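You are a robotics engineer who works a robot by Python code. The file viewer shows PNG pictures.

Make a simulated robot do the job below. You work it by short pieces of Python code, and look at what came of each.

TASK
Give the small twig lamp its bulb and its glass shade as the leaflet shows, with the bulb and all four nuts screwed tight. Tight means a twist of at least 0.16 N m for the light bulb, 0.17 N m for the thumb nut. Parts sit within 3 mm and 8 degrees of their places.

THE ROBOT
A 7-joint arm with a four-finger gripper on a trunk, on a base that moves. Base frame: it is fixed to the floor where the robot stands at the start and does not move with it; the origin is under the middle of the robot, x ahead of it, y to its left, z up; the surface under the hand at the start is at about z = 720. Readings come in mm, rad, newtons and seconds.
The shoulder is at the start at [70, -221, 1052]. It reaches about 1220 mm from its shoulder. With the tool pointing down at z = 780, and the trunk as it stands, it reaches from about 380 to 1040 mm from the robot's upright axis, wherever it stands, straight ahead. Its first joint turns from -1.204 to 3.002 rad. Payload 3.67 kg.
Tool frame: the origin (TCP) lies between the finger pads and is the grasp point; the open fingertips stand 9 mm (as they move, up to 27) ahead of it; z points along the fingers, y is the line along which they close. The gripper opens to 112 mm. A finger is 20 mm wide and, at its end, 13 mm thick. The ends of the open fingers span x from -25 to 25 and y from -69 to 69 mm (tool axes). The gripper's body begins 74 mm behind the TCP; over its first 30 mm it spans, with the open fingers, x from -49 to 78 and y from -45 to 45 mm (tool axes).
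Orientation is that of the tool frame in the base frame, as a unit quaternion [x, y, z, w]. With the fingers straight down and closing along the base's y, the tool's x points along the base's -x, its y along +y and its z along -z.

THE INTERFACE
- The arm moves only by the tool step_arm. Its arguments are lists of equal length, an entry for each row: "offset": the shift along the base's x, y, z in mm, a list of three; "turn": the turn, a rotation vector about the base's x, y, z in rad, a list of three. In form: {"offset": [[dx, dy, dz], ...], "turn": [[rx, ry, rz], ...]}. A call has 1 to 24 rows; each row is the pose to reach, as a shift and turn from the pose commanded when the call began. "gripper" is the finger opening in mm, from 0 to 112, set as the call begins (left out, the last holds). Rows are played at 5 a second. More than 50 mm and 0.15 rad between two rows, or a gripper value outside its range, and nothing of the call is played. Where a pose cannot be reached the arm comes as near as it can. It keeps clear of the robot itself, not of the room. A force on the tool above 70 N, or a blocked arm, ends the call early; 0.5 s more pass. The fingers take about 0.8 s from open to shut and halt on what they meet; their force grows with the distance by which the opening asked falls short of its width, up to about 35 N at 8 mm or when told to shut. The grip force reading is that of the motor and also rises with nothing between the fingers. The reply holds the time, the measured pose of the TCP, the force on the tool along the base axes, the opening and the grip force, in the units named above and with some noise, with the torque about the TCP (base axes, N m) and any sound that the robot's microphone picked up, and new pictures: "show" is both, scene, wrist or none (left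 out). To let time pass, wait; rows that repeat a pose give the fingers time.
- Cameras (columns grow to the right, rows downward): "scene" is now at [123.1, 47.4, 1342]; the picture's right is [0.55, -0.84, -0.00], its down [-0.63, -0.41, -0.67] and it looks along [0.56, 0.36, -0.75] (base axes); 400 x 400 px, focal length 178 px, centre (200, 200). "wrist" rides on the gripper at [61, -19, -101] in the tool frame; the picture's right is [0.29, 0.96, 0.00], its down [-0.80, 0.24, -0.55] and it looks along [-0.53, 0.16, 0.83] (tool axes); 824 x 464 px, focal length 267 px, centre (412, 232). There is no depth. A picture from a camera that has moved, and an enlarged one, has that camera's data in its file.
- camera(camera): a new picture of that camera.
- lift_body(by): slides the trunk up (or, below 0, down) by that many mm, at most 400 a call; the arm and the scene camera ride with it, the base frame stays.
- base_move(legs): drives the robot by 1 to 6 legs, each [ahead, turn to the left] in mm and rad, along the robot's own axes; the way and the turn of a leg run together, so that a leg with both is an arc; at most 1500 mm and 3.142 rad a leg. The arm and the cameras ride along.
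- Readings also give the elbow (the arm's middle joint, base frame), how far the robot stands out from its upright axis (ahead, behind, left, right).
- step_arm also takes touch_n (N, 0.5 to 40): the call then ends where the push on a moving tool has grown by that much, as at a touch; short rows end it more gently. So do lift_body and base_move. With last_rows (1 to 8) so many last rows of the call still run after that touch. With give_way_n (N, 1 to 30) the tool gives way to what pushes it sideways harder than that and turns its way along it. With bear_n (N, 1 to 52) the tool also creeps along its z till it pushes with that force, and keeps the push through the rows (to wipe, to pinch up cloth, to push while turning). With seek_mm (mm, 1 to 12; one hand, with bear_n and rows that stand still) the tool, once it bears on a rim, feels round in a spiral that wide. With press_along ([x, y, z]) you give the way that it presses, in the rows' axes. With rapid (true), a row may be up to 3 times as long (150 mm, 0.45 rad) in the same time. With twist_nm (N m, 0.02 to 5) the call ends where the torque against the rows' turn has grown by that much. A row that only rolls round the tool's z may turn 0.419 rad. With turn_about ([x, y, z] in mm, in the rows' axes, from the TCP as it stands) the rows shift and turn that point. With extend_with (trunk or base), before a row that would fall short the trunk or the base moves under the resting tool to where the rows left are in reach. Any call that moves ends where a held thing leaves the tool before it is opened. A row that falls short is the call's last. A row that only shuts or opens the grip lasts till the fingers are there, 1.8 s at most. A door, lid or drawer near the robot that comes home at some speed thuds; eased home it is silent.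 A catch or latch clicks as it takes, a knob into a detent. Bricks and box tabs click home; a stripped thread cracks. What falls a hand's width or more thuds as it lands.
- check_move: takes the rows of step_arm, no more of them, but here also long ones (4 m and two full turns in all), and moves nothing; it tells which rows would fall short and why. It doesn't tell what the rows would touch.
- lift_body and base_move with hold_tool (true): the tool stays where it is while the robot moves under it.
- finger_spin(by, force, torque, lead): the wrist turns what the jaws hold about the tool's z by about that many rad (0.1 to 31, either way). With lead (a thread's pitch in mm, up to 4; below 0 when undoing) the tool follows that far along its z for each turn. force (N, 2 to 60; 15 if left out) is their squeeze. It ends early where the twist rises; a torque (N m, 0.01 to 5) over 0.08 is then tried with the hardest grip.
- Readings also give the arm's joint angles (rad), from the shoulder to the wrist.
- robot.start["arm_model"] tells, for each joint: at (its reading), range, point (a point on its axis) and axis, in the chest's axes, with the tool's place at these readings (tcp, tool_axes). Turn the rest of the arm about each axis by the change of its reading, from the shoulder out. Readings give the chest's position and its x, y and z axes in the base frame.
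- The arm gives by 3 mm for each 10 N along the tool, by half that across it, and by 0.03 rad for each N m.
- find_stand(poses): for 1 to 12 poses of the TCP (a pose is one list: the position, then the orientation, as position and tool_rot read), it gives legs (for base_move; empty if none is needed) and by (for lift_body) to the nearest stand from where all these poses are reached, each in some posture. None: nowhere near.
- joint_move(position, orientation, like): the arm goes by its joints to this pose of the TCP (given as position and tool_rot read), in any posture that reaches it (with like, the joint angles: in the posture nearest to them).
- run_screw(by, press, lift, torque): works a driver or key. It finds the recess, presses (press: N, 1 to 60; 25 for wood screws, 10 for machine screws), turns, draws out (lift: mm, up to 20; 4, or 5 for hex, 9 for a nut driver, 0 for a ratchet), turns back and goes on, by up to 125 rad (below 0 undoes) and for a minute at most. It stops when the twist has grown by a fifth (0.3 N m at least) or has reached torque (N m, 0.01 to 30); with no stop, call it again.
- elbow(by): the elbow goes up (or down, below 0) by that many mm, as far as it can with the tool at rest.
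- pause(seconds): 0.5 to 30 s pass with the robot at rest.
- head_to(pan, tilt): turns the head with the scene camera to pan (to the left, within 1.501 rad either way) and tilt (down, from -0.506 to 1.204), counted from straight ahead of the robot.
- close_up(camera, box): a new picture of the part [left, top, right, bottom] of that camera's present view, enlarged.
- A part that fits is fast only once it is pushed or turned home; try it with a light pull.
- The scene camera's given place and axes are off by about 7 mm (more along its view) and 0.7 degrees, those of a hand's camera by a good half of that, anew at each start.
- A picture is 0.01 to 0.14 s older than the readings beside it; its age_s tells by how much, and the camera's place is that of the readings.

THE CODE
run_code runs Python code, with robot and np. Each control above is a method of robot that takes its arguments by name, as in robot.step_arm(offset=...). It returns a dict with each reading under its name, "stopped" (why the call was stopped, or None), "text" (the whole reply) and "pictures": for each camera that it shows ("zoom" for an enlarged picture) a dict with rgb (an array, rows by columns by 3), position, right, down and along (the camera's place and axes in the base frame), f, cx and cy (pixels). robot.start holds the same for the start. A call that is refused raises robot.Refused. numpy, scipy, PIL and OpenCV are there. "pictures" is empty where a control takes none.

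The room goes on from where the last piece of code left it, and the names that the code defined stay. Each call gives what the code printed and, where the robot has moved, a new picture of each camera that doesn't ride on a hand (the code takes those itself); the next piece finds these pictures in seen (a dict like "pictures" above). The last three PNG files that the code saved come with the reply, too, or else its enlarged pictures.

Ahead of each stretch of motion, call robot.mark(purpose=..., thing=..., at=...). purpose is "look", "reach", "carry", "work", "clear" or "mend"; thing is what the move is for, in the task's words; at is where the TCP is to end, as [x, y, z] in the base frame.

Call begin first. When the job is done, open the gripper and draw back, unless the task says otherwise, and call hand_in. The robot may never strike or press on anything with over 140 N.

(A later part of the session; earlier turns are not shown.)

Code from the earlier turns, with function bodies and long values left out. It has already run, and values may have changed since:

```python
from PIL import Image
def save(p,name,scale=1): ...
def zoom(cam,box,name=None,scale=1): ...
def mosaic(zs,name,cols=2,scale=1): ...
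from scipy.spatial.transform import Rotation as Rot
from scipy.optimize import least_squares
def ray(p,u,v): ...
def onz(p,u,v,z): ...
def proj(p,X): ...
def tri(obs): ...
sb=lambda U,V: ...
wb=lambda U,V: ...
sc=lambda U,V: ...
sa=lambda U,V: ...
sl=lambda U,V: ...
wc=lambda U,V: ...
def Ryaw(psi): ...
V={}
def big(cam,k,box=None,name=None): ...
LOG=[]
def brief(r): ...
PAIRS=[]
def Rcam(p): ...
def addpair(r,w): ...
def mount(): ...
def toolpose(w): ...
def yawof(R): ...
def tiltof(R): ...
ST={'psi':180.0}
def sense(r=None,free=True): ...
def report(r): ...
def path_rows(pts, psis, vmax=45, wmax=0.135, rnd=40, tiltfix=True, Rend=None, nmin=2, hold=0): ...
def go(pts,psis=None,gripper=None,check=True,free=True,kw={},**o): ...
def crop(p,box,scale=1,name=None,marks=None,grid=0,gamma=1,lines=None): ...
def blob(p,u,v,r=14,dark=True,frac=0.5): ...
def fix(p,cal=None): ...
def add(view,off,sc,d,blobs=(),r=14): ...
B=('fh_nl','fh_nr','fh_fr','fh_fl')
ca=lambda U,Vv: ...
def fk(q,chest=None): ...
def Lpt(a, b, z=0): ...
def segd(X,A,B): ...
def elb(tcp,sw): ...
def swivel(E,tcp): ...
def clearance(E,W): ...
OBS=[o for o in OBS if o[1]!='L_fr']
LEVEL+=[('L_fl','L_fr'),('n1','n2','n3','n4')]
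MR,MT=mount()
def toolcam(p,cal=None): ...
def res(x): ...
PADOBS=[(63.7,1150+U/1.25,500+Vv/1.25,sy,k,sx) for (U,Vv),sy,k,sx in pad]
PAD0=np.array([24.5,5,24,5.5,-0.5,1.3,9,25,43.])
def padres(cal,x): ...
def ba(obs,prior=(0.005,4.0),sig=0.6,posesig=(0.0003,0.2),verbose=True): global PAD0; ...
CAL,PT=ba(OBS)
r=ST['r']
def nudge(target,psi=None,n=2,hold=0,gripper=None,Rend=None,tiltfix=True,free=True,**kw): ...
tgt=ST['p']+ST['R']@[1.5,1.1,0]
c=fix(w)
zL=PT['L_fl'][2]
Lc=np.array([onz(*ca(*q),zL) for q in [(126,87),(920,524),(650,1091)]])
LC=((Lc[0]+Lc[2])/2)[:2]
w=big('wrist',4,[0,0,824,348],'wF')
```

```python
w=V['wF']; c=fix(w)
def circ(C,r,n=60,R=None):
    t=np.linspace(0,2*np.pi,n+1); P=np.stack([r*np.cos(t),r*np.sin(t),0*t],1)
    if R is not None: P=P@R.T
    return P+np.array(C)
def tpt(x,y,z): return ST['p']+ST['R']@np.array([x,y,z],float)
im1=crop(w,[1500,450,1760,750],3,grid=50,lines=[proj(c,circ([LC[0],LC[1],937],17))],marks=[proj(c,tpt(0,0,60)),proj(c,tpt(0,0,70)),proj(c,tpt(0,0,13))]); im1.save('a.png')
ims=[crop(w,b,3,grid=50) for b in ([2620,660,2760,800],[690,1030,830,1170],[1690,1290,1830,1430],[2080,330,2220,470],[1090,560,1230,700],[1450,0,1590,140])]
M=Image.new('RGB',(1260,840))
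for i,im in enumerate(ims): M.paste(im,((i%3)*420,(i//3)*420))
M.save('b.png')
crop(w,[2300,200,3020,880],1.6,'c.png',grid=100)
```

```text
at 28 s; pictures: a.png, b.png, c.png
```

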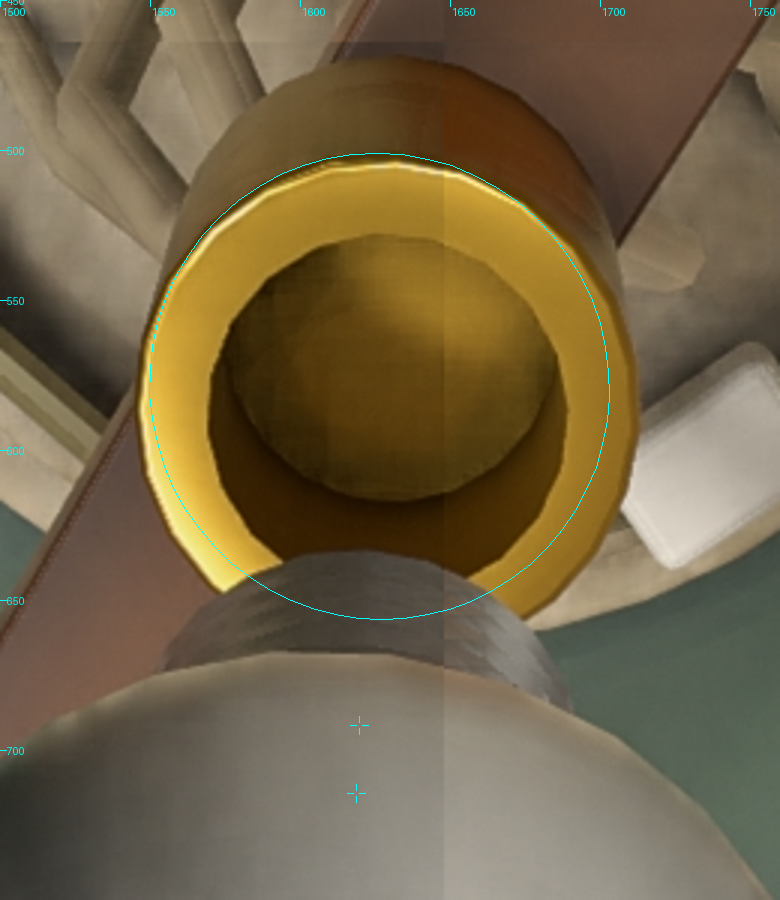

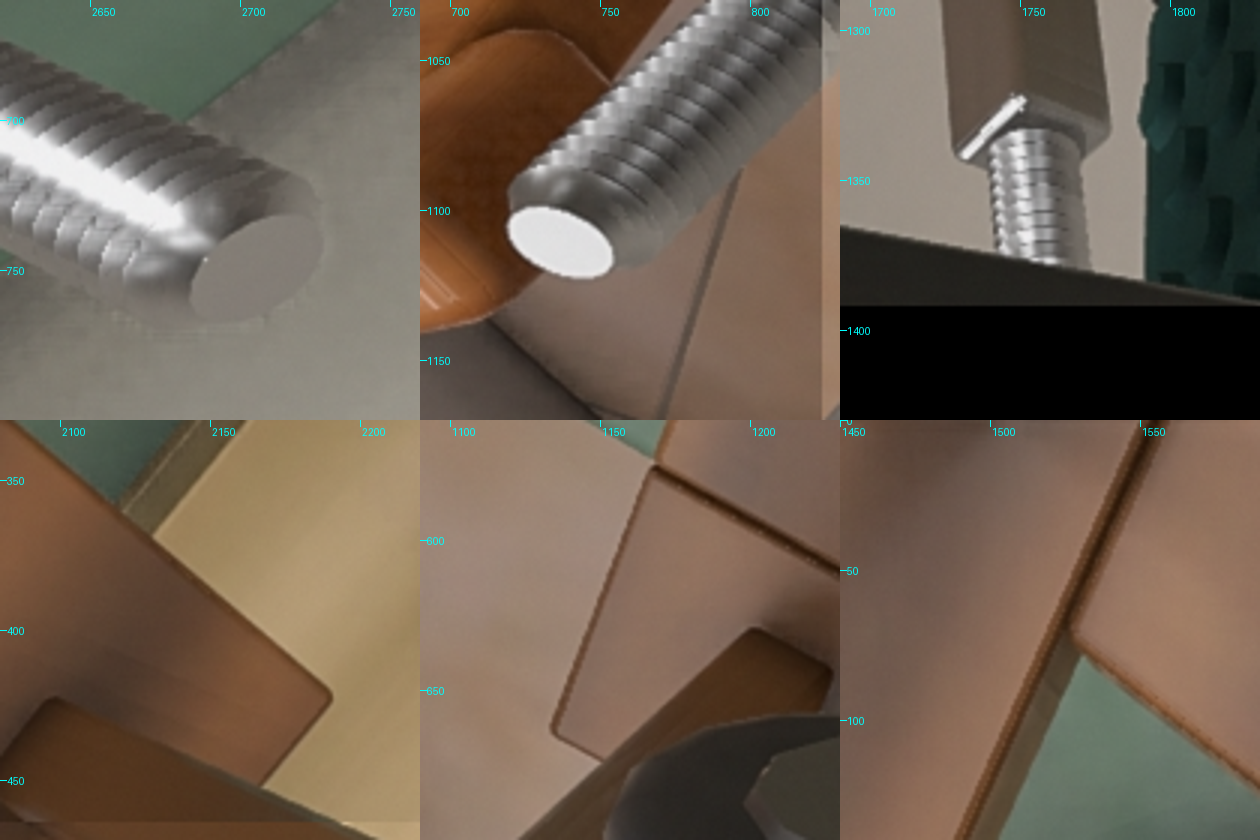

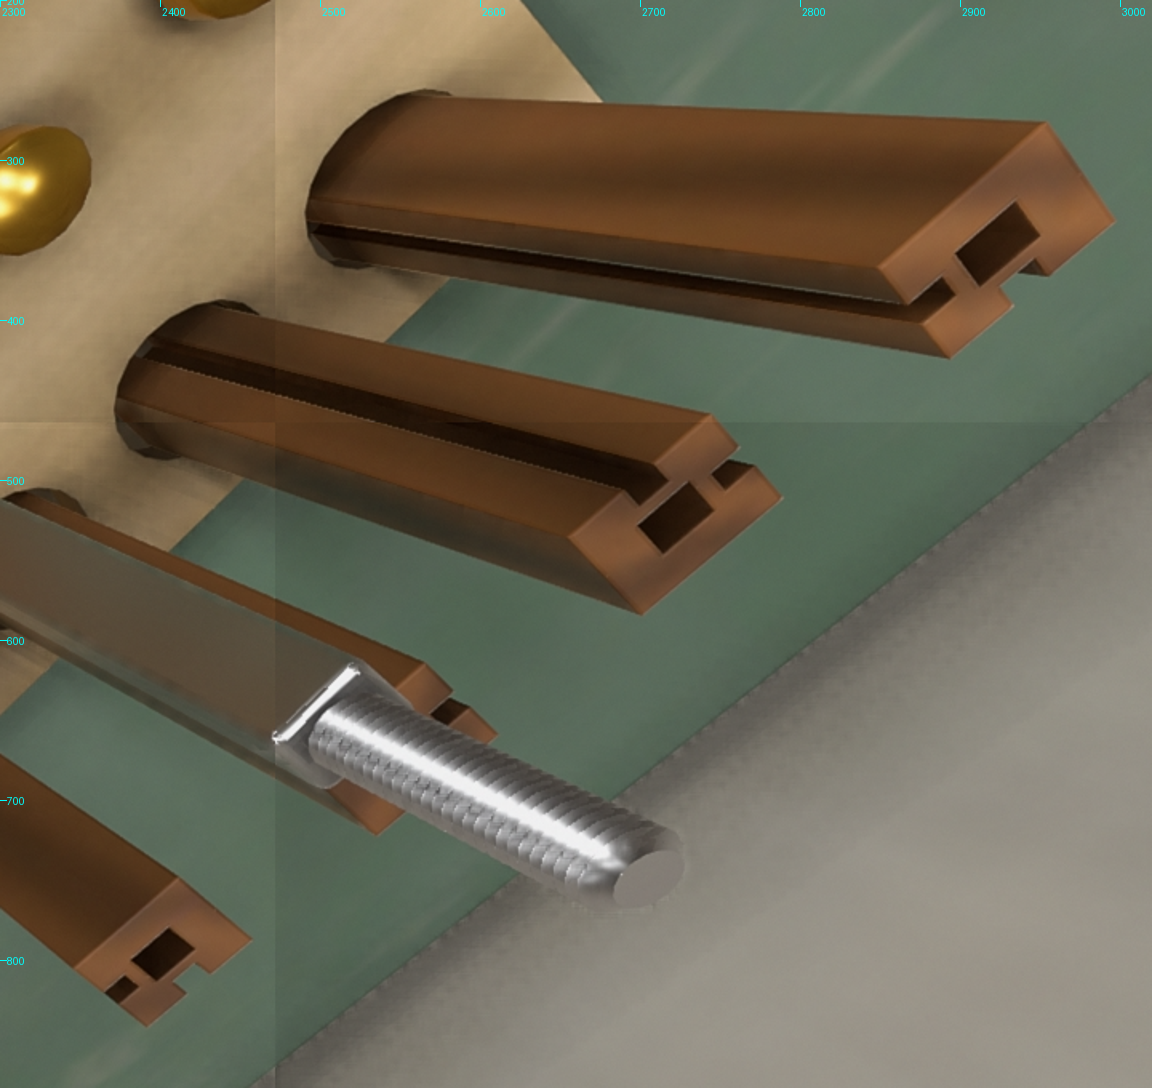

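```python
add('wF',(2620,660),3,dict(T_fl=(257,267))); add('wF',(690,1030),3,dict(T_nr=(140,242)))
add('wF',(2080,330),3,dict(L_fl=(334,277))); add('wF',(1090,560),3,dict(L_nr=(129,315)))
add('wF',(2300,200),1.6,dict(p1=(998,244),p2=(676,517),p4=(163,954))); add('wF',(1500,450),3,dict(SOCK=(388.5,410)))
add('wB',(400,100),2.5,dict(T_nl=(187,266))); add('wB',(1150,1050),3,dict(T_fr=(327,552)))
add('wB',(900,50),1.25,dict(T_fl=(764,814),SOCK=(395,727),L_nl=(126,87)))
LAMP=np.array([699.2,-0.8,39.7,902.3,1076,937,96,81.])  # cx,cy,yaw,zframe,ztip,zsock,half frame,half rods
SG=dict(nl=(-1,-1),nr=(1,-1),fl=(-1,1),fr=(1,1))
def lp(L,a,b,z):
    e2=np.array([np.cos(np.radians(L[2])),np.sin(np.radians(L[2]))]); e1=np.array([e2[1],-e2[0]])
    return np.r_[L[:2]+a*e1+b*e2,z]
def lampts(L):
    d={'SOCK':lp(L,0,0,L[5])}
    for k,(a,b) in SG.items():
        d['L_'+k]=lp(L,a*L[6],b*L[6],L[3]); d['T_'+k]=lp(L,a*L[7],b*L[7],L[4])
    return d
def ba(obs,prior=(0.005,4.0),sig=0.6,posesig=(0.0003,0.2),verbose=True):
    global PAD0,LAMP,VE
    ln=lampts(LAMP)
    names=[n for n in dict.fromkeys(o[1] for o in obs) if sum(o[1]==n for o in obs)>=2 and n not in ln]
    obs=[o for o in obs if o[1] in names or o[1] in ln]; views=list(dict.fromkeys(o[0] for o in obs)); nv=len(views)
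    X0=np.array([tri([(fix(V[o[0]]),o[2],o[3]) for o in obs if o[1]==n])[0] for n in names])
    k0=6+6*nv; k1=k0+X0.size; k2=k1+9
    def res(x):
        F={v:fix(V[v],x[:6]+x[6+6*i:12+6*i]) for i,v in enumerate(views)}; X=dict(zip(names,x[k0:k1].reshape(-1,3))); X.update(lampts(x[k2:]))
        r=[(proj(F[o[0]],X[o[1]])-o[2:4])/(sig*(2 if o[1][:2]=='L_' else 1)) for o in obs]
        ex=[]
        for g in LEVEL:
            zz=np.array([X[n][2] for n in g if n in names])
            if len(zz)>1: ex+=list((zz-zz.mean())/0.15)
        e=x[6:k0].reshape(-1,6)
        return np.r_[np.concatenate(r),ex,x[:3]/prior[0],x[3:6]/prior[1],(e[:,:3]/posesig[0]).ravel(),(e[:,3:]/posesig[1]).ravel(),padres(x[:6],x[k1:k2])]
    s=least_squares(res,np.r_[CAL,np.zeros(6*nv),X0.ravel(),PAD0,LAMP],loss='soft_l1',x_scale='jac')
    cov=np.linalg.inv(s.jac.T@s.jac); sd=np.sqrt(np.diag(cov))
    print('cal rot deg',np.degrees(s.x[:3]),'+-',np.degrees(sd[:3]),'t',s.x[3:6],'+-',sd[3:6],'cam in tool',toolcam(V['wC'],s.x[:6])['position'])
    rr=s.fun[:2*len(obs)].reshape(-1,2)*sig; PAD0=s.x[k1:k2]; LAMP=s.x[k2:]; print('rms px',rr.std(),'pad',PAD0,(padres(s.x[:6],PAD0)[:-3]*2).std()); print('LAMP',LAMP,'+-',sd[k2:])
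    VE={v:s.x[6+6*i:12+6*i] for i,v in enumerate(views)}
    for i,v in enumerate(views): print(v,np.degrees(s.x[6+6*i:9+6*i]),s.x[9+6*i:12+6*i],[(o[1],rr[k].round(1).tolist()) for k,o in enumerate(obs) if o[0]==v and np.abs(rr[k]).max()>1.0])
    if verbose: print({n:s.x[k0+3*i:k0+3+3*i].round(1).tolist() for i,n in enumerate(names)})
    return s.x[:6],dict(zip(names,s.x[k0:k1].reshape(-1,3)))
CAL,PT=ba(OBS)
c=fix(V['wF'])
def diam(c,C,u0,u1,v):
    return np.linalg.norm(onz(c,u0,v,C[2])-onz(c,u1,v,C[2]))
S=lampts(LAMP)['SOCK']; print('socket outer, inner',diam(c,S,1500+138/3,1500+639/3,586),diam(c,S,1500+209/3,1500+568/3,586))
for zz in (905,910,915,920): print('floor',zz,onz(c,1500+393/3,450+502/3,zz)[:2]-S[:2],np.linalg.norm(onz(c,1500+393/3,450+502/3,zz)[:2]-S[:2]))
print(ST['p'],tpt(0,0,70))
```

```text
cal rot deg [ 0.09  0.27 -0.03] +- [0.04 0.05 0.05] t [ 4.58  0.01 -3.05] +- [0.13 0.57 0.99] cam in tool [  65.29  -15.44 -103.4 ]
rms px 0.6067928029193317 pad [24.78  5.   24.45  5.45 -0.15  1.62  9.15 24.13 43.79] 1.480893613829053
LAMP [ 700.06   -0.2    39.63  902.31 1078.32  934.73   95.64   79.93] +- [0.38 0.24 0.06 1.19 1.14 1.28 0.16 0.13]
w1 [-0.01 -0.05  0.  ] [-0.47  0.07 -0.11] [('p3', [-1.7, -0.4])]
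wA [ 0.02  0.01 -0.02] [ 0.12 -0.48  0.03] [('p4', [0.6, -1.7])]
wB [ 0.    0.01 -0.02] [0.   0.07 0.55] [('p2', [-0.4, -1.9]), ('bulb', [1.2, -0.2]), ('n3', [-0.9, -1.5]), ('SOCK', [4.1, 0.2])]
wC [-0.    0.01  0.01] [0.18 0.35 0.03] []
wF [-0.01 -0.    0.05] [-0.04 -0.97 -0.96] []
{'fh_nr': [491.0, 101.0, 731.2], 'fh_fr': [611.1, 206.9, 731.2], 'fh_fl': [505.2, 327.0, 731.2], 'b_nl': [653.9, 283.5, 733.6], 'b_fl': [763.8, 369.7, 733.7], 'p1': [761.2, 323.4, 872.6], 'p2': [792.0, 284.0, 872.6], 'p3': [823.1, 244.7, 872.6], 'lf': [584.3, 342.8, 722.7], 'bulb': [885.3, 148.8, 786.9], 'p4': [853.7, 205.6, 872.7], 'b_nr': [833.0, 55.3, 733.7], 'n3': [803.6, 161.6, 747.0], 'n4': [835.8, 113.1, 747.0], 'n1': [702.1, 279.0, 747.0], 'n2': [734.8, 238.1, 747.0]}
socket outer, inner 37.52015388668162 26.88569905300363
floor 905 [16.44 -5.46] 17.324727863243282
floor 910 [14.99 -4.91] 15.771806205672776
floor 915 [13.53 -4.36] 14.219175107884851
floor 920 [12.08 -3.81] 12.666941415101745
[ 699.37   -0.53 1074.  ] [ 699.16   -0.7  1004.  ]
at 28 s; pictures: none, as the robot has not moved
```

```python
c0,l0,pd0=CAL.copy(),LAMP.copy(),PAD0.copy()
print('loose poses'); _=ba(OBS,posesig=(0.002,1.5),verbose=False)
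for fs in (0.995,1.005):
    for k in ('w1','wA','wB','wC','wF'): V[k]['f']*=fs
    print('f scale',fs); _=ba(OBS,verbose=False)
    for k in ('w1','wA','wB','wC','wF'): V[k]['f']/=fs
CAL,LAMP,PAD0=c0,l0,pd0
```

```text
loose poses
cal rot deg [ 0.09  0.31 -0.05] +- [0.08 0.09 0.06] t [ 4.46  0.01 -2.74] +- [0.21 0.58 1.  ] cam in tool [  65.08  -15.5  -103.14]
rms px 0.507690356481241 pad [24.71  4.98 24.35  5.44 -0.27  1.52  9.12 24.01 43.66] 1.4583521042906364
LAMP [ 700.57   -0.36   39.63  901.62 1077.54  934.06   95.75   80.1 ] +- [0.98 1.05 0.1  1.84 1.46 1.85 0.42 0.38]
w1 [-0.01 -0.01 -0.03] [-0.88 -0.04 -0.57] [('p3', [-1.1, -0.6])]
wA [ 0.04 -0.02 -0.13] [ 0.6  -0.26  0.26] [('p4', [0.1, -1.4])]
wB [-0.03 -0.   -0.02] [ 0.33 -0.01  0.64] [('p2', [-0.3, -1.3]), ('bulb', [1.3, -0.0]), ('n3', [-0.6, -1.6]), ('SOCK', [3.4, 0.2])]
wC [0.03 0.08 0.13] [0.11 1.1  0.05] []
wF [-0.06  0.01  0.09] [-0.11 -1.11 -0.62] []
f scale 0.995
cal rot deg [ 0.09  0.36 -0.04] +- [0.04 0.07 0.05] t [ 4.33  0.01 -2.5 ] +- [0.16 0.57 0.98] cam in tool [  64.92  -15.58 -102.94]
rms px 0.6883572701942025 pad [24.78  5.   24.4   5.44 -0.12  1.59  9.15 24.1  43.78] 1.496766321607356
LAMP [ 700.19   -0.23   39.64  902.   1078.2   934.1    95.84   79.86] +- [0.39 0.26 0.07 1.23 1.14 1.31 0.19 0.14]
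w1 [-0.   -0.01  0.  ] [-0.19  0.05 -0.07] [('p3', [-1.9, -0.5])]
wA [ 0.02  0.01 -0.01] [ 0.17 -0.52  0.1 ] [('p4', [0.7, -1.8])]
wB [ 0.    0.   -0.01] [-0.08  0.15  0.8 ] [('p2', [-0.2, -1.8]), ('bulb', [1.1, -0.2]), ('n3', [-1.0, -1.4]), ('T_fr', [0.6, -1.0]), ('SOCK', [5.0, 0.3])]
wC [-0.    0.01  0.  ] [ 0.74  0.42 -0.05] [('L_fr', [-0.1, 1.1])]
wF [-0.01 -0.01  0.05] [-0.09 -0.91 -0.66] []
f scale 1.005
cal rot deg [ 0.1   0.23 -0.06] +- [0.04 0.05 0.04] t [ 4.68  0.02 -3.54] +- [0.12 0.57 0.99] cam in tool [  65.56  -15.42 -103.82]
rms px 0.5722986465416339 pad [24.76  4.99 24.45  5.45 -0.21  1.63  9.14 24.14 43.78] 1.485544392380798
LAMP [ 700.19   -0.16   39.67  902.27 1078.27  935.08   95.52   80.03] +- [0.36 0.24 0.06 1.2  1.14 1.29 0.15 0.12]
w1 [-0.01 -0.12  0.  ] [-0.47  0.1  -0.13] [('p3', [-1.6, -0.3])]
wA [ 0.02  0.   -0.02] [ 0.03 -0.45 -0.03] [('p4', [0.5, -1.4]), ('n4', [-0.6, 1.0])]
wB [ 0.    0.01 -0.03] [0.16 0.04 0.27] [('b_nr', [-0.6, 1.0]), ('p2', [-0.6, -1.9]), ('bulb', [1.2, -0.3]), ('n3', [-0.8, -1.7]), ('T_fr', [0.1, 1.0]), ('SOCK', [3.0, 0.2])]
wC [-0.    0.    0.01] [0.01 0.26 0.13] []
wF [-0.    0.01  0.04] [ 0.04 -0.92 -1.13] []
at 28 s; pictures: none, as the robot has not moved
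```

```python
allp=dict(PT); allp.update(lampts(LAMP))
so=dict(T_fl=(272,131),T_fr=(580,44),T_nr=(807,271),T_nl=(465,379),L_fl=(184,381),L_nr=(715,544),L_nl=(369,669),p4=(121,218),p3=(41,238),SOCK=(455,415),fh_fr=(117,915),b_nr=(325,451),n4=(153,432))
def res(x):
    c=fix(V['s2'],x); return np.r_[np.concatenate([proj(c,allp[n])-[150+U/1.6,Vv/1.6] for n,(U,Vv) in so.items()])/0.6,x[:3]/0.012,x[3:]/8]
s=least_squares(res,np.zeros(6),loss='soft_l1'); SCAL=s.x; print(np.degrees(s.x[:3]),s.x[3:],dict(zip(so,(s.fun[:-6].reshape(-1,2)*0.6).round(1).tolist())))
def szoom(X,half=33.3,name=None):
    p=robot.camera(camera='scene')['pictures']['scene']; u,v=proj(fix(p,SCAL),X)
    z=robot.close_up(camera='scene',box=[u-half,v-half,u+half,v+half])['pictures']['zoom']; z['cam']='scene'
    if name: V[name]=z
    return fix(z,SCAL)
z=szoom(tpt(0,0,60),name='sF')
crop(z,[100,80,300,330],4,'a.png',marks=[proj(z,tpt(0,0,k)) for k in (13,60,70,80)]+[proj(z,allp['SOCK'])],lines=[proj(z,circ(tpt(0,0,70),13))],grid=50)
c=fix(V['wF'])
for zz in (934.5,936): print(onz(c,1500+388.5/3,450+414/3,zz))
for zz in (60,65,70,75): print(zz,(proj(c,tpt(13,0,zz))-[1500,450])*3)
```

```text
[ 0.08 -0.43  0.36] [ -3.18  -0.24 -18.76] {'T_fl': [-0.4, -1.2], 'T_fr': [-0.3, 0.0], 'T_nr': [-0.3, -0.1], 'T_nl': [1.2, 0.5], 'L_fl': [0.6, -0.2], 'L_nr': [0.5, 0.2], 'L_nl': [0.2, -0.2], 'p4': [-1.4, 0.3], 'p3': [0.1, 0.5], 'SOCK': [-0.8, 1.5], 'fh_fr': [-77.7, -149.9], 'b_nr': [0.2, 0.5], 'n4': [53.9, -11.3]}
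[701.52  -0.66 934.5 ]
[701.12  -0.5  936.  ]
60 [423.61 567.13]
65 [423.75 536.28]
70 [423.88 506.9 ]
75 [424.   478.89]
at 28 s; pictures: a.png
```

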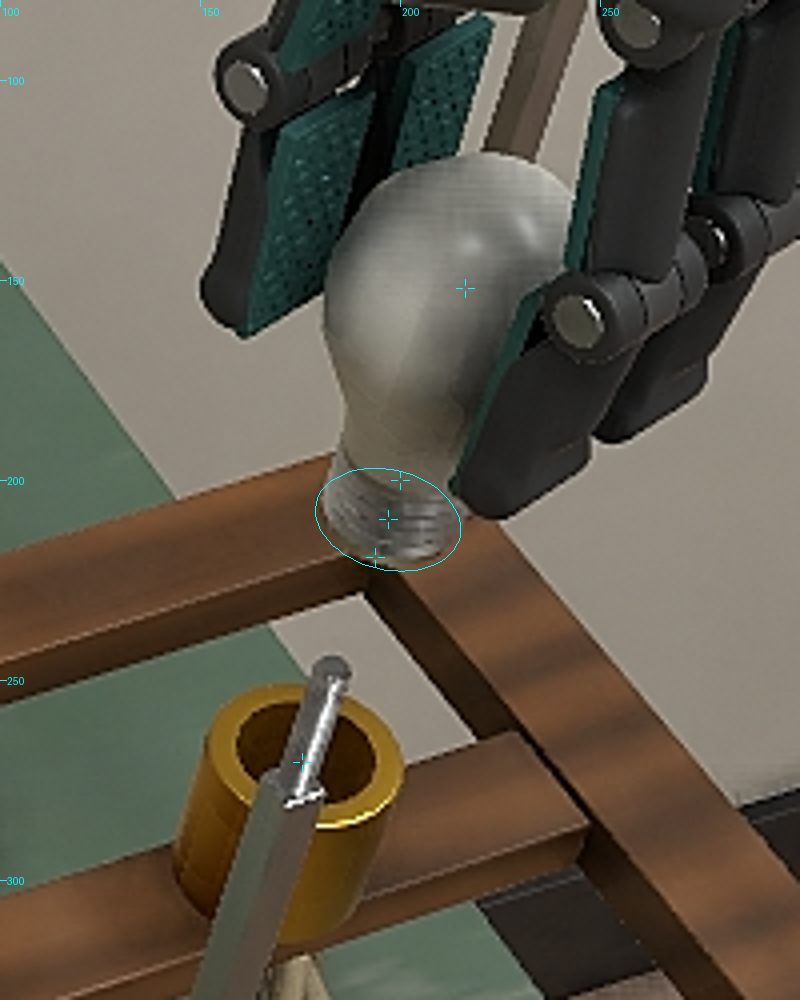

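```python
crop(V['w1'],[320,1020,420,1120],6,'b.png',gamma=0.7)
robot.mark(purpose='carry',thing='bulb',at=[700.8,-0.4,998])
go([700.8,-0.4,1011],145,vmax=25)
r=nudge([700.8,-0.4,990],145,n=7,touch_n=3,free=False)
z=szoom(tpt(0,0,60)); crop(z,[100,80,300,330],3,'a.png',marks=[proj(z,tpt(0,0,k)) for k in (13,)],grid=50)
```

```text
t 29.2 stop: None | p [ 700.79    0.1  1011.97] psi 144.72 tilt [0.12 0.01] | F [0.3, -0.3, 0.5] T [-0.01, 0.03, 0.0] open 46.4 gf 15.3
    q [2.681, 0.684, -0.117, 2.189, 2.054, 0.616, -1.319] elbow [566.5, -257.6, 1613.4] ["joints allow a turn about the tool's z of: [4.887, -1.745]"]
t 30.2 stop: stopped in row 2: the force on the tool changed by as much as was asked; the commanded pose now lies on the row's line, as far along as the tool got | p [ 700.44    1.25 1010.97] psi 144.65 tilt [ 0.11 -0.03] | F [-0.4, -0.3, -0.4] T [-0.01, 0.01, 0.0] open 46.4 gf 15.8
    q [2.677, 0.686, -0.115, 2.189, 2.049, 0.613, -1.314] elbow [564.9, -259.7, 1612.0] ["joints allow a turn about the tool's z of: [4.887, -1.745]", "stopped in row 2: the force on the tool changed by as much as was asked; the commanded pose now lies on the row's line, as far along as the tool got"]
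at 30 s; pictures: scene, b.png, a.png
```

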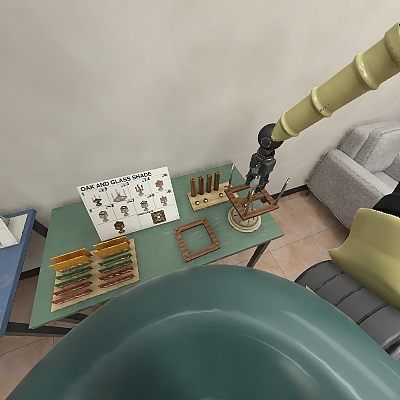

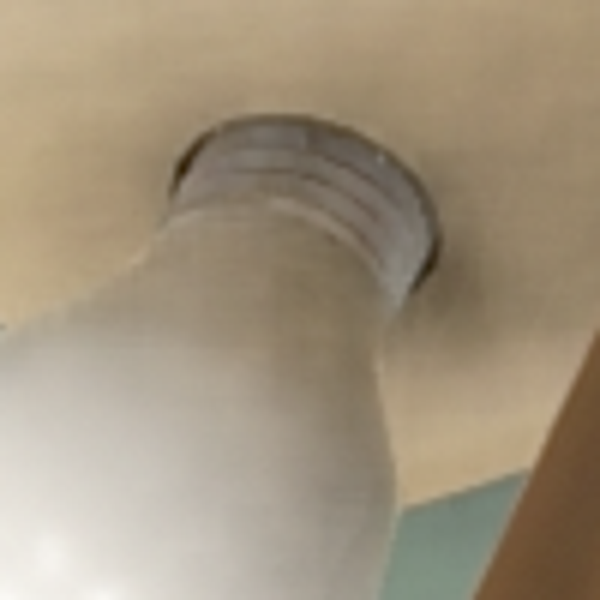

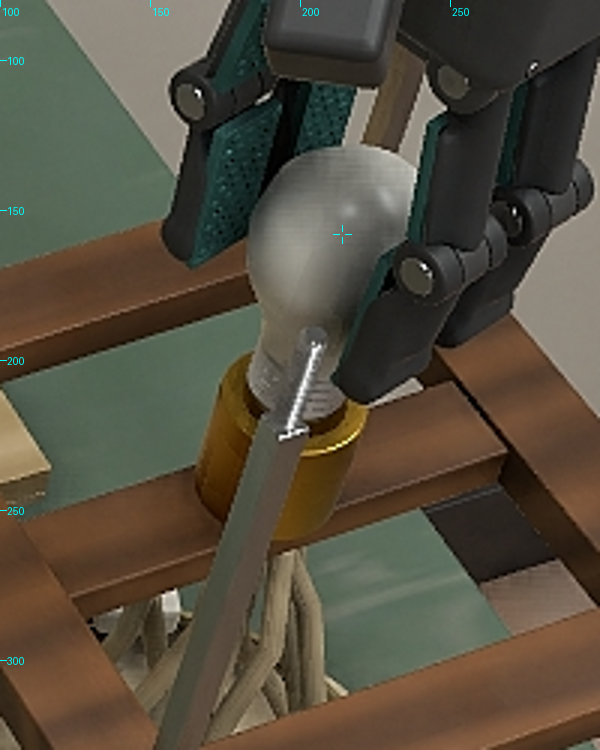

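```python
w=big('wrist',4,[309,100,515,332],'wG'); c=fix(w)
S=np.array([700.8,-0.4,936])
crop(w,[150,0,700,700],1.4,'a.png',grid=50,lines=[proj(c,circ(S,18.75))],marks=[proj(c,tpt(0,0,13))])
print(LOG[-1]['text'])
```

```text
clock: 30.2
position: [699.9, 0.9, 1011.2]
tool_rot: [0.303, 0.953, 0.001, 0.001]
ft_force: [-0.4, -0.3, -0.4]
ft_torque: [-0.01, 0.01, 0.0]
opening: 46.4
grasp_force: 15.8
joint angles: [2.677, 0.686, -0.115, 2.189, 2.049, 0.613, -1.314]
elbow: [564.9, -259.7, 1612.0]
joints allow a turn about the tool's z of: [4.887, -1.745]
trunk travel left (down, up): [-721.0, 119.0]
robot x, y, heading: [4.0, -1.6, 0.673]
stands out: [619.0, 280.0, 300.0, 647.0]
chest position: [1.1, 0.5, 1272.7]
chest axes: [[0.7836, 0.6213, -0.0002], [-0.6213, 0.7836, 0.0005], [0.0005, -0.0002, 1.0]]
head pan, tilt: [-0.351, 0.899]
stopped in row 2: the force on the tool changed by as much as was asked; the commanded pose now lies on the row's line, as far along as the tool got
at 30 s; pictures: a.png
```

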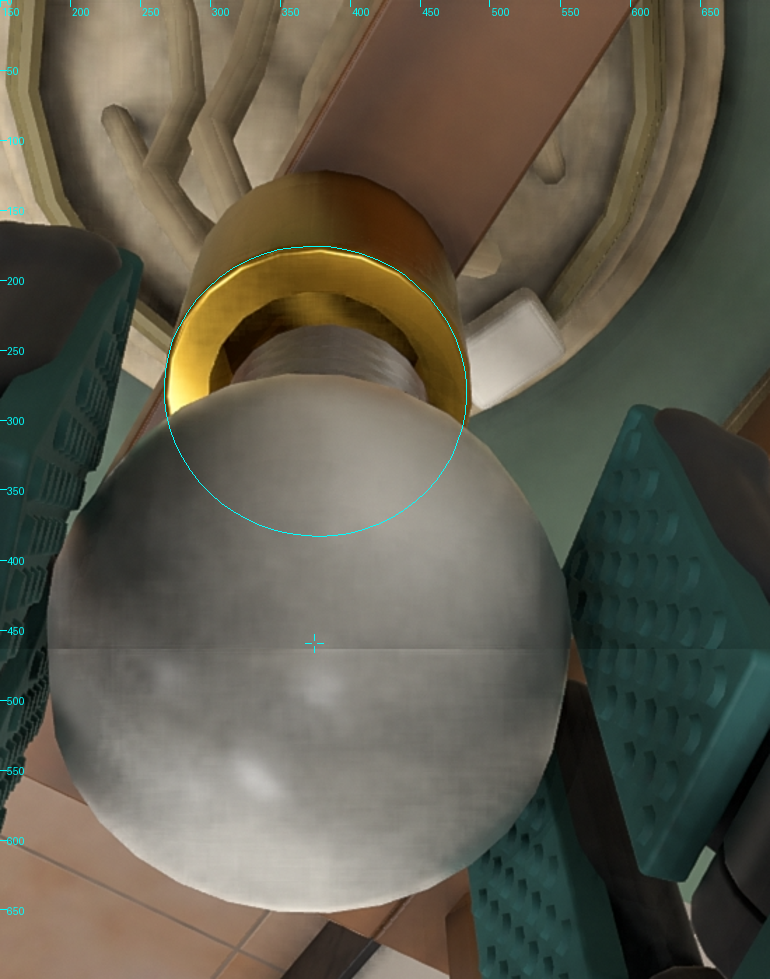

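```python
def rows_to(pts,psi=None,Rend=None,tiltfix=True):
    psi=ST['psi'] if psi is None else psi
    Rg=Ryaw(psi) if Rend is None else Rend
    rv=Rot.from_matrix(Rg@ST['R'].T).as_rotvec() if tiltfix else np.zeros(3)
    return [[float(v) for v in np.array(p,float)-ST['p']] for p in pts],[[float(v) for v in rv] for p in pts]
def step(pts,psi=None,Rend=None,tiltfix=True,free=False,**kw):
    off,turn=rows_to(pts,psi,Rend,tiltfix)
    r=robot.step_arm(offset=off,turn=turn,**kw); LOG.append(r); sense(r,free); report(r); return r
def report(r):
    print('t %.1f'%r['clock'],'| p',ST['p'],'psi %.2f'%ST['psi'],'tilt',tiltof(ST['R']),'| rd',r['position'],'F',r['ft_force'],'T',r['ft_torque'],'open',r['opening'],'gf',r['grasp_force'])
    ex=[l for l in r['text'].split('\n') if l.split(':')[0] not in ('clock','position','tool_rot','ft_force','ft_torque','opening','grasp_force','joint angles','elbow','trunk travel left (down, up)','robot x, y, heading','stands out','chest position','chest axes','head pan, tilt',"joints allow a turn about the tool's z of")]
    print('    q',np.round(r['joint angles'],2),'elbow',np.round(r['elbow']),[e[:260] for e in ex] if ex else '')
r=step([[699.7,0.4,z] for z in (1010,1008,1006.5,1005,1003.5,1002,1000,998,996,994,992)],tiltfix=False,touch_n=4)
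w=big('wrist',4,[309,100,515,216],'wG'); c=fix(w)
crop(w,[200,100,600,464],2,'a.png',grid=50,lines=[proj(c,circ(S,18.75))])
```

```text
t 32.6 | p [699.27   0.45 997.11] psi 144.74 tilt [-0.06 -0.08] | rd [699.7, 1.5, 997.8] F [-0.8, 1.0, -1.5] T [-0.05, 0.08, -0.02] open 46.4 gf 15.5
    q [ 2.65  0.68 -0.11  2.19  2.03  0.59 -1.3 ] elbow [ 569. -255. 1610.] ["stopped in row 10: the force on the tool changed by as much as was asked; the commanded pose now lies on the row's line, as far along as the tool got"]
at 33 s; pictures: scene, a.png
```

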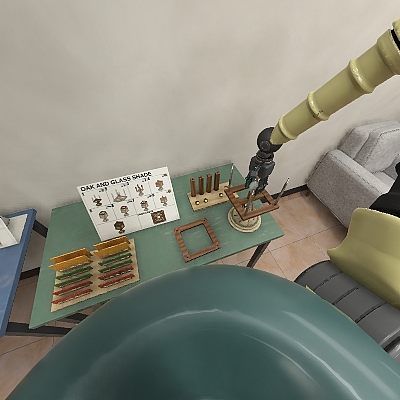

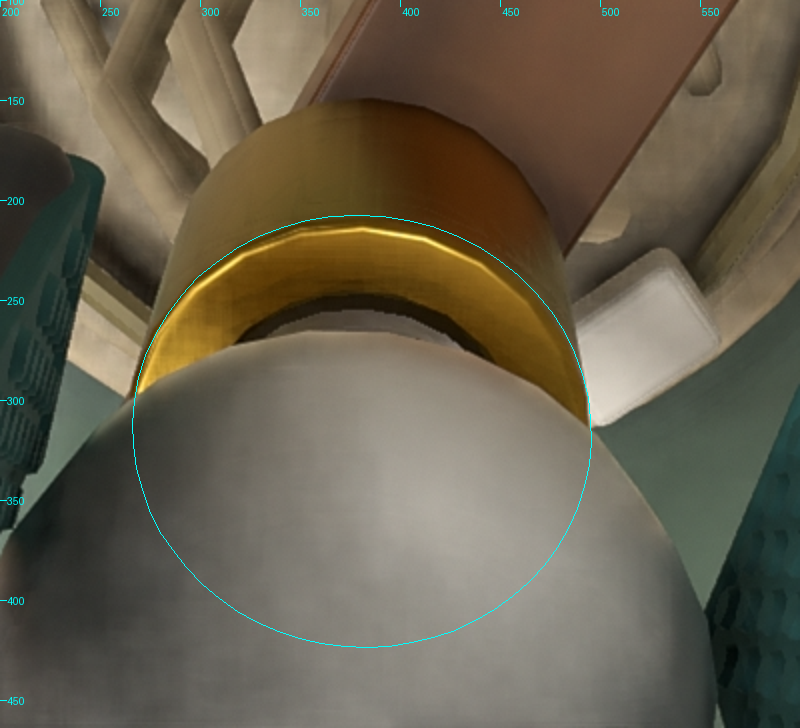

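```python
robot.mark(purpose='work',thing='bulb',at=[700.9,-0.5,988])
z0=ST['p'][2]
r=step([[700.1,0,z0],[700.9,-0.5,z0],[700.9,-0.5,z0]],bear_n=3)
r=robot.finger_spin(by=18,force=15,torque=0.22,lead=3.6); LOG.append(r); sense(r,False); report(r); print(r['text'])
w=big('wrist',2,[206,100,618,332],'wH'); c=fix(w)
crop(w,[0,0,824,464],1.3,'a.png',lines=[proj(c,circ(S,18.75))])
z=szoom(S+[0,0,30]); crop(z,[100,80,300,330],3,'b.png',grid=50)
```

```text
t 33.5 | p [699.31   0.5  997.1 ] psi 144.74 tilt [-0.15 -0.05] | rd [699.8, 1.6, 997.7] F [-8.7, 0.8, 4.1] T [-0.07, 0.09, -0.01] open 46.4 gf 16.0
    q [ 2.65  0.69 -0.11  2.18  2.03  0.59 -1.3 ] elbow [ 573. -251. 1607.] 
t 67.7 | p [697.04  -2.39 990.29] psi 29.25 tilt [0.56 0.14] | rd [700.6, -0.3, 990.1] F [-0.3, 0.9, 0.6] T [-0.01, -0.03, -0.01] open 67.0 gf 0.1
    q [ 2.65  0.84 -0.03  2.19  1.85  0.73  0.83] elbow [ 585. -316. 1564.] ['mean force: [0.12, -0.07, -0.07]', 'fingers rolled: 9.076', 'strokes: 5', 'stopped: the twist at the wrist rose to the torque asked for']
clock: 67.7
position: [700.6, -0.3, 990.1]
tool_rot: [0.968, 0.253, 0.004, 0.0]
ft_force: [-0.3, 0.9, 0.6]
mean force: [0.12, -0.07, -0.07]
ft_torque: [-0.01, -0.03, -0.01]
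opening: 67.0
grasp_force: 0.1
joint angles: [2.653, 0.84, -0.033, 2.189, 1.854, 0.731, 0.834]
elbow: [584.6, -316.3, 1563.5]
trunk travel left (down, up): [-721.0, 119.0]
robot x, y, heading: [4.0, -1.6, 0.673]
stands out: [636.0, 280.0, 300.0, 707.0]
chest position: [1.0, -0.3, 1273.2]
chest axes: [[0.7836, 0.6213, -0.0002], [-0.6213, 0.7836, 0.0007], [0.0006, -0.0004, 1.0]]
head pan, tilt: [-0.351, 0.899]
fingers rolled: 9.076
strokes: 5
stopped: the twist at the wrist rose to the torque asked for
at 68 s; pictures: scene, a.png, b.png
```

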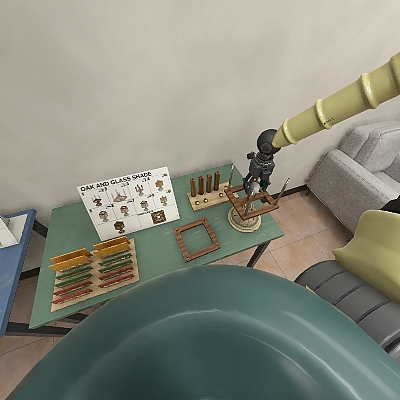

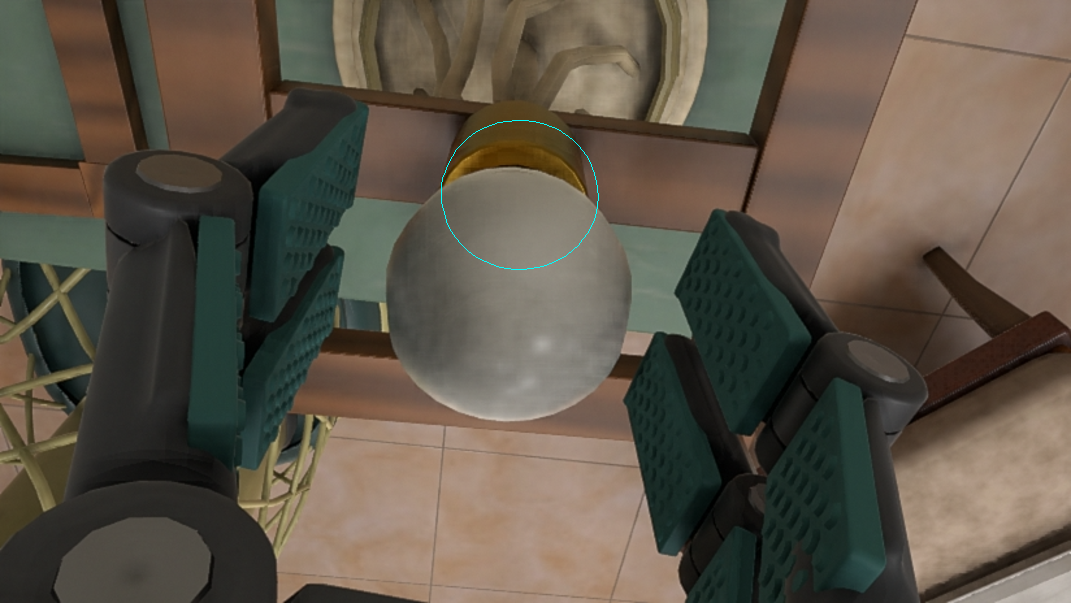

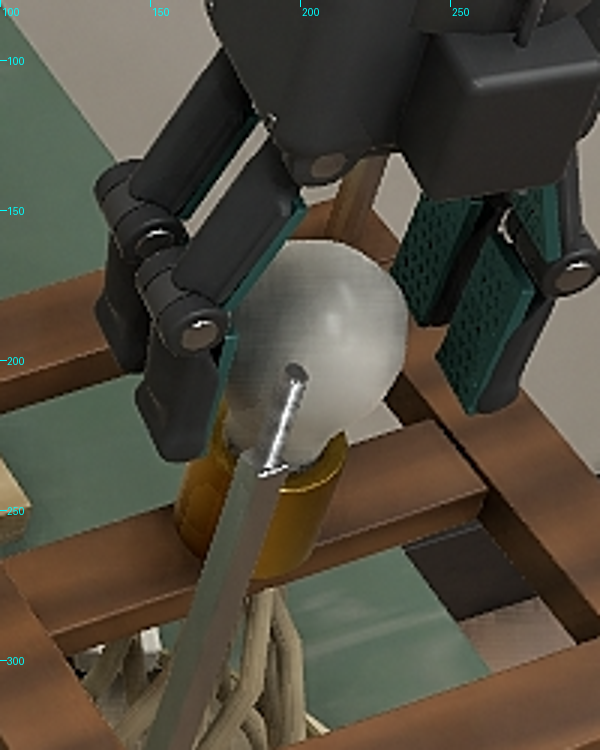

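```python
addpair(LOG[-1],ST['w'])
w2=robot.camera(camera='wrist')['pictures']['wrist']; print(w2['position'],ST['w']['position'],V['wH']['position'])
for p in PAIRS: print('psi %.0f'%yawof(p[3]),p[2],'rot',np.degrees(Rot.from_matrix(p[0]@MR.T).as_rotvec()),'t',p[1],'world d',p[4]-p[2]-p[3]@[61,-19,-101])
A=np.vstack([np.hstack([p[3],np.eye(3)[:,:2]]) for p in PAIRS]); b=np.concatenate([p[4]-p[2] for p in PAIRS])
x=np.linalg.lstsq(A,b,rcond=None)[0]; print(x,(A@x-b).reshape(-1,3))
P_,R_=fk(LOG[-1]['joint angles']); print(P_[-1],yawof(R_),tiltof(R_))
```

```text
[ 741.    44.7 1091.7] [ 741.    44.7 1091.7] [ 741.    44.7 1091.7]
psi 180 [ 435.4  316.8 1160.1] rot [ 0.04  0.05 -0.07] t [  62.36  -18.62 -100.74] world d [-1.36  0.38 -0.26]
psi 180 [ 438.3  313.1 1160.9] rot [-0.08 -0.    0.04] t [ 62.49 -18.68 -99.73] world d [-1.49  0.33 -1.28]
psi 160 [ 570.7  229.4 1159.9] rot [-0.14 -0.06 -0.02] t [  61.46  -20.33 -101.67] world d [-0.89 -1.09  0.67]
psi 140 [ 713.1  132.7 1158.6] rot [-0.03 -0.02  0.06] t [  62.53  -19.01 -100.48] world d [-1.19  0.97 -0.52]
psi 140 [ 713.4  132.4 1157.7] rot [ 0.06 -0.01  0.07] t [  62.5   -19.26 -101.48] world d [-1.32  0.76  0.48]
psi 145 [880.1 145.9 977.8] rot [ 0.15  0.04 -0.08] t [  62.77  -20.12 -101.03] world d [-2.09  0.09  0.03]
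psi 145 [885.8 147.8 802.3] rot [ 0.03  0.17 -0.06] t [ 62.   -19.83 -99.63] world d [-1.29 -0.11 -1.37]
psi 145 [884.3 150.  799.9] rot [-0.02 -0.01  0.07] t [  61.33  -20.43 -101.43] world d [-1.1  -0.97  0.43]
psi 145 [ 698.1   -0.6 1075.2] rot [ 0.17 -0.04  0.  ] t [ 61.43 -18.25 -99.67] world d [ 0.08  0.86 -1.33]
psi 145 [ 699.8    1.4 1012.4] rot [-0.05  0.02 -0.11] t [  60.73  -20.03 -100.43] world d [-0.37 -0.99 -0.57]
psi 29 [700.6  -0.3 990.1] rot [-0.03  0.12  0.04] t [  58.04  -19.27 -101.19] world d [-2.72 -1.21  0.17]
[  60.24  -18.37 -100.68   -2.06   -0.18] [[ 0.06  0.06 -0.06]
 [ 0.18  0.11  0.96]
 [-0.24  1.23 -1.  ]
 [ 0.11 -1.16  0.19]
 [ 0.24 -0.95 -0.8 ]
 [ 1.01 -0.19 -0.35]
 [ 0.21  0.01  1.05]
 [ 0.01  0.86 -0.75]
 [-1.16 -0.96  1.  ]
 [-0.71  0.88  0.25]
 [ 0.3   0.11 -0.5 ]]
[700.09  -0.28 991.23] 29.24394841211554 [0.51 0.16]
at 68 s; pictures: none, as the robot has not moved
```

```python
w=big('wrist',4,[0,0,824,348],'wI')
c=fix(w); ap=dict(PT); ap.update(lampts(LAMP))
crop(w,[0,0,3296,1392],0.45,'a.png',grid=200,marks=[proj(c,X) for n,X in ap.items() if (X-c['position'])@c['along']>10])
print({n:proj(c,X).round().tolist() for n,X in ap.items() if (X-c['position'])@c['along']>10})
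```

```text
{'fh_nr': [1002.0, 688.0], 'fh_fr': [856.0, 120.0], 'fh_fl': [223.0, 56.0], 'b_nl': [597.0, -354.0], 'b_fl': [243.0, -1692.0], 'p1': [-1267.0, -3778.0], 'p2': [-363.0, -3419.0], 'p3': [442.0, -3108.0], 'lf': [256.0, -300.0], 'bulb': [1809.0, -1125.0], 'p4': [1159.0, -2825.0], 'b_nr': [1855.0, -105.0], 'n3': [1438.0, -493.0], 'n4': [1710.0, -400.0], 'n1': [653.0, -610.0], 'n2': [927.0, -554.0], 'SOCK': [1620.0, 706.0], 'L_nl': [1155.0, 1011.0], 'T_nl': [497.0, 2221.0], 'L_nr': [1983.0, 1079.0], 'T_nr': [2395.0, 2232.0], 'L_fl': [951.0, -175.0], 'L_fr': [2370.0, 46.0]}
at 68 s; pictures: a.png
```

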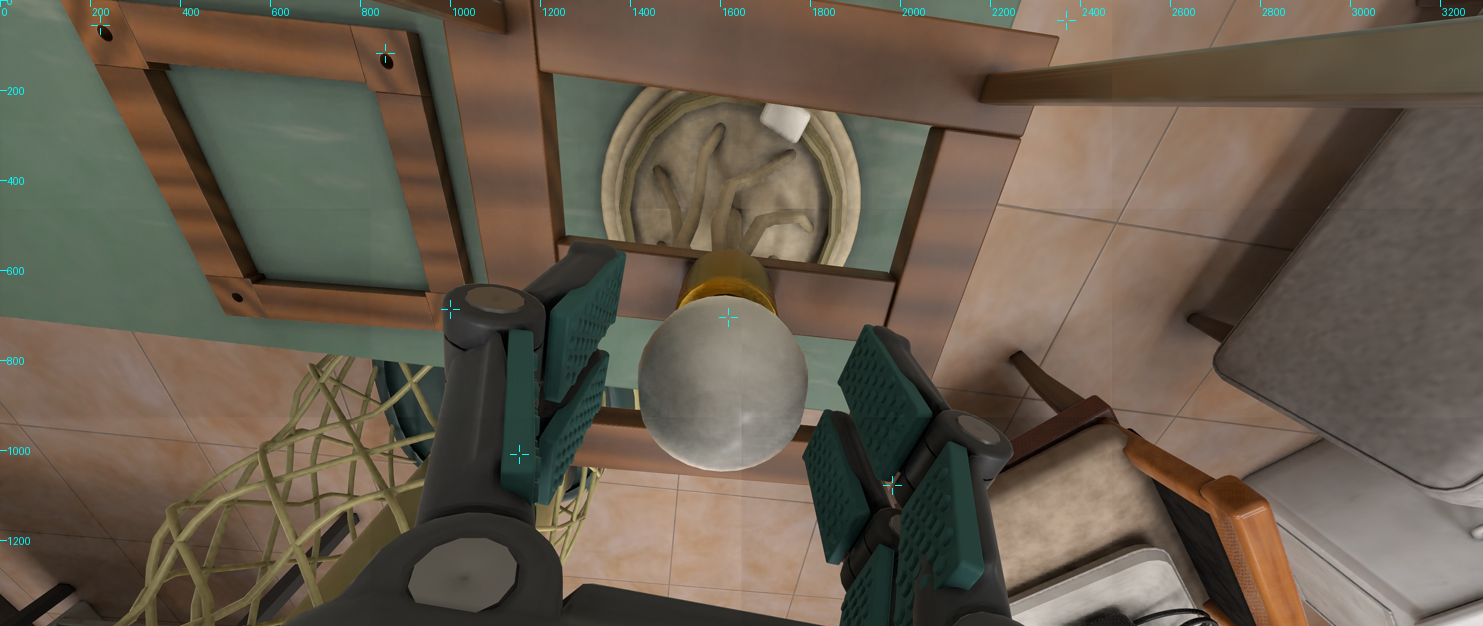

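```python
add('wI',(0,0),1,dict(fh_fl=(235,75),fh_fr=(860,136),fh_nl=(527,661)),B,24)
add('wI',(0,0),1,dict(L_fr=(2353,82)))
crop(V['wI'],[2300,30,2400,130],5,'a.png',marks=[(2353,82)],grid=20)
PADX=np.r_[PAD0,65.3,-15.4,-103.4]
def toolcam2(cal,t):
    q=dict(V['wC']); q['position']=np.array(t); q['right'],q['down'],q['along']=(MR@Rot.from_rotvec(cal[:3]).as_matrix()).T; return q
def padres(cal,x):
    c=toolcam2(cal,x[9:12]); xs=dict(to=x[0],ti=x[1],bo=x[2],bi=x[3]); r=[]
    for op,u,v,sy,k,sx in PADOBS:
        zt=x[6] if op>100 else x[7]
        X=[sx*xs[k],sy*(op/2+(x[4] if k[0]=='t' else x[5])),zt if k[0]=='t' else zt-x[8]]
        r+=list((proj(c,X)-[u,v])/2)
    return np.r_[r,(x[6]-9)/1.0,(x[4]+0.0)/0.7,(x[0]-24.6)/0.5]
def ba(obs,prior=(0.005,4.0),sig=0.6,posesig=(0.0003,0.2),verbose=True,msig=0.6):
    global PADX,LAMP,VE,MT,CIT
    ln=lampts(LAMP)
    names=[n for n in dict.fromkeys(o[1] for o in obs) if sum(o[1]==n for o in obs)>=2 and n not in ln]
    obs=[o for o in obs if o[1] in names or o[1] in ln]; views=list(dict.fromkeys(o[0] for o in obs)); nv=len(views)
    X0=np.array([tri([(fix(V[o[0]]),o[2],o[3]) for o in obs if o[1]==n])[0] for n in names])
    k0=6+6*nv; k1=k0+X0.size; k2=k1+12
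    def res(x):
        F={v:fix(V[v],x[:6]+x[6+6*i:12+6*i]) for i,v in enumerate(views)}; X=dict(zip(names,x[k0:k1].reshape(-1,3))); X.update(lampts(x[k2:]))
        r=[(proj(F[o[0]],X[o[1]])-o[2:4])/(sig*(2 if o[1][:2]=='L_' else 1)) for o in obs]
        ex=[]
        for g in LEVEL:
            zz=np.array([X[n][2] for n in g if n in names])
            if len(zz)>1: ex+=list((zz-zz.mean())/0.15)
        e=x[6:k0].reshape(-1,6)
        m=x[k1+9:k2]-MR@x[3:6]
        return np.r_[np.concatenate(r),ex,x[:3]/prior[0],x[3:6]/prior[1],(e[:,:3]/posesig[0]).ravel(),(e[:,3:]/posesig[1]).ravel(),padres(x[:6],x[k1:k2]),(m-[61,-19,-101])/[msig,msig,0.3]]
    s=least_squares(res,np.r_[CAL,np.zeros(6*nv),X0.ravel(),PADX,LAMP],loss='soft_l1',x_scale='jac')
    cov=np.linalg.inv(s.jac.T@s.jac); sd=np.sqrt(np.diag(cov))
    PADX=s.x[k1:k2]; LAMP=s.x[k2:]; CIT=PADX[9:]; MT=CIT-MR@s.x[3:6]
    print('cal rot deg',np.degrees(s.x[:3]),'+-',np.degrees(sd[:3]),'t',s.x[3:6],'+-',sd[3:6],'cam in tool',CIT,'nominal',MT)
    rr=s.fun[:2*len(obs)].reshape(-1,2)*sig; print('rms px',rr.std(),'pad',PADX[:9],(padres(s.x[:6],PADX)[:-3]*2).std()); print('LAMP',LAMP,'+-',sd[k2:])
    VE={v:s.x[6+6*i:12+6*i] for i,v in enumerate(views)}
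    for i,v in enumerate(views): print(v,np.degrees(s.x[6+6*i:9+6*i]),s.x[9+6*i:12+6*i],[(o[1],rr[k].round(1).tolist()) for k,o in enumerate(obs) if o[0]==v and np.abs(rr[k]).max()>1.0])
    if verbose: print({n:s.x[k0+3*i:k0+3+3*i].round(1).tolist() for i,n in enumerate(names)})
    return s.x[:6],dict(zip(names,s.x[k0:k1].reshape(-1,3)))
OBS=[o if o[:2]!=('wF','SOCK') else ('wF','SOCK',1500+388.5/3,450+414/3) for o in OBS]
_=ba(OBS,msig=5,verbose=False)
CAL,PT=ba(OBS)
```

```text
wI fh_fl -1.3 -0.3; wI fh_fr -0.7 0.9; wI fh_nl 0.6 0.5; cal rot deg [ 0.07  0.29 -0.09] +- [0.04 0.04 0.05] t [ 3.91 -2.35 -4.03] +- [0.31 0.69 0.96] cam in tool [  65.11  -15.47 -103.06] nominal [  59.97  -18.02 -101.01]
rms px 0.5454305001946749 pad [24.7   4.98 24.32  5.44 -0.29  1.51  9.11 23.97 43.6 ] 1.4646038235615984
LAMP [ 697.91   -0.09   39.68  902.1  1077.75  935.18   95.52   79.91] +- [0.24 0.24 0.06 1.22 1.19 1.33 0.14 0.13]
w1 [-0.   -0.01  0.01] [-0.1   0.02 -0.07] [('p3', [-1.6, -0.5])]
wA [ 0.01  0.01 -0.02] [ 0.21 -0.47  0.12] [('p4', [0.7, -1.8])]
wB [-0.   -0.   -0.02] [-0.18  0.19  0.86] [('p2', [-0.5, -1.7]), ('bulb', [1.2, -0.2]), ('n3', [-0.9, -1.5]), ('SOCK', [3.1, 1.0])]
wC [-0.    0.    0.01] [0.15 0.44 0.02] []
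wF [-0.    0.    0.07] [-0.01 -0.74 -0.66] []
wI [-0.   -0.   -0.01] [-0.02  0.03 -0.07] []
cal rot deg [ 0.07  0.29 -0.09] +- [0.04 0.04 0.04] t [ 3.93 -2.14 -4.15] +- [0.3  0.68 0.96] cam in tool [  65.25  -15.49 -103.28] nominal [  60.21  -18.08 -101.01]
rms px 0.5467912032627829 pad [24.76  4.99 24.39  5.45 -0.19  1.6   9.13 24.07 43.72] 1.4733065475470515
LAMP [ 697.92   -0.12   39.67  902.28 1077.97  935.36   95.52   79.91] +- [0.24 0.24 0.06 1.22 1.18 1.33 0.14 0.13]
w1 [-0.   -0.01  0.01] [-0.1   0.02 -0.07] [('p3', [-1.6, -0.5])]
wA [ 0.01  0.01 -0.02] [ 0.21 -0.49  0.12] [('p4', [0.7, -1.8])]
wB [-0.   -0.   -0.02] [-0.2   0.15  0.85] [('p2', [-0.5, -1.7]), ('bulb', [1.2, -0.2]), ('n3', [-0.9, -1.5]), ('SOCK', [3.2, 0.9])]
wC [-0.    0.    0.01] [0.12 0.39 0.01] []
wF [-0.    0.    0.07] [-0.03 -0.8  -0.69] []
wI [ 0.   -0.   -0.01] [-0.02 -0.01 -0.11] []
{'fh_nl': [383.2, 220.6, 730.9], 'fh_nr': [489.0, 100.5, 730.9], 'fh_fr': [609.0, 206.6, 730.9], 'fh_fl': [503.0, 326.4, 730.8], 'b_nl': [651.6, 283.1, 733.7], 'b_fl': [761.3, 369.4, 733.8], 'p1': [758.7, 323.1, 872.6], 'p2': [789.6, 283.8, 872.7], 'p3': [820.6, 244.6, 872.6], 'lf': [582.0, 342.3, 722.8], 'bulb': [882.9, 148.8, 787.1], 'p4': [851.2, 205.6, 872.7], 'b_nr': [830.7, 55.4, 733.7], 'n3': [801.3, 161.5, 747.2], 'n4': [833.5, 113.1, 747.2], 'n1': [699.8, 278.7, 747.2], 'n2': [732.5, 237.9, 747.2]}
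at 68 s; pictures: a.png
```

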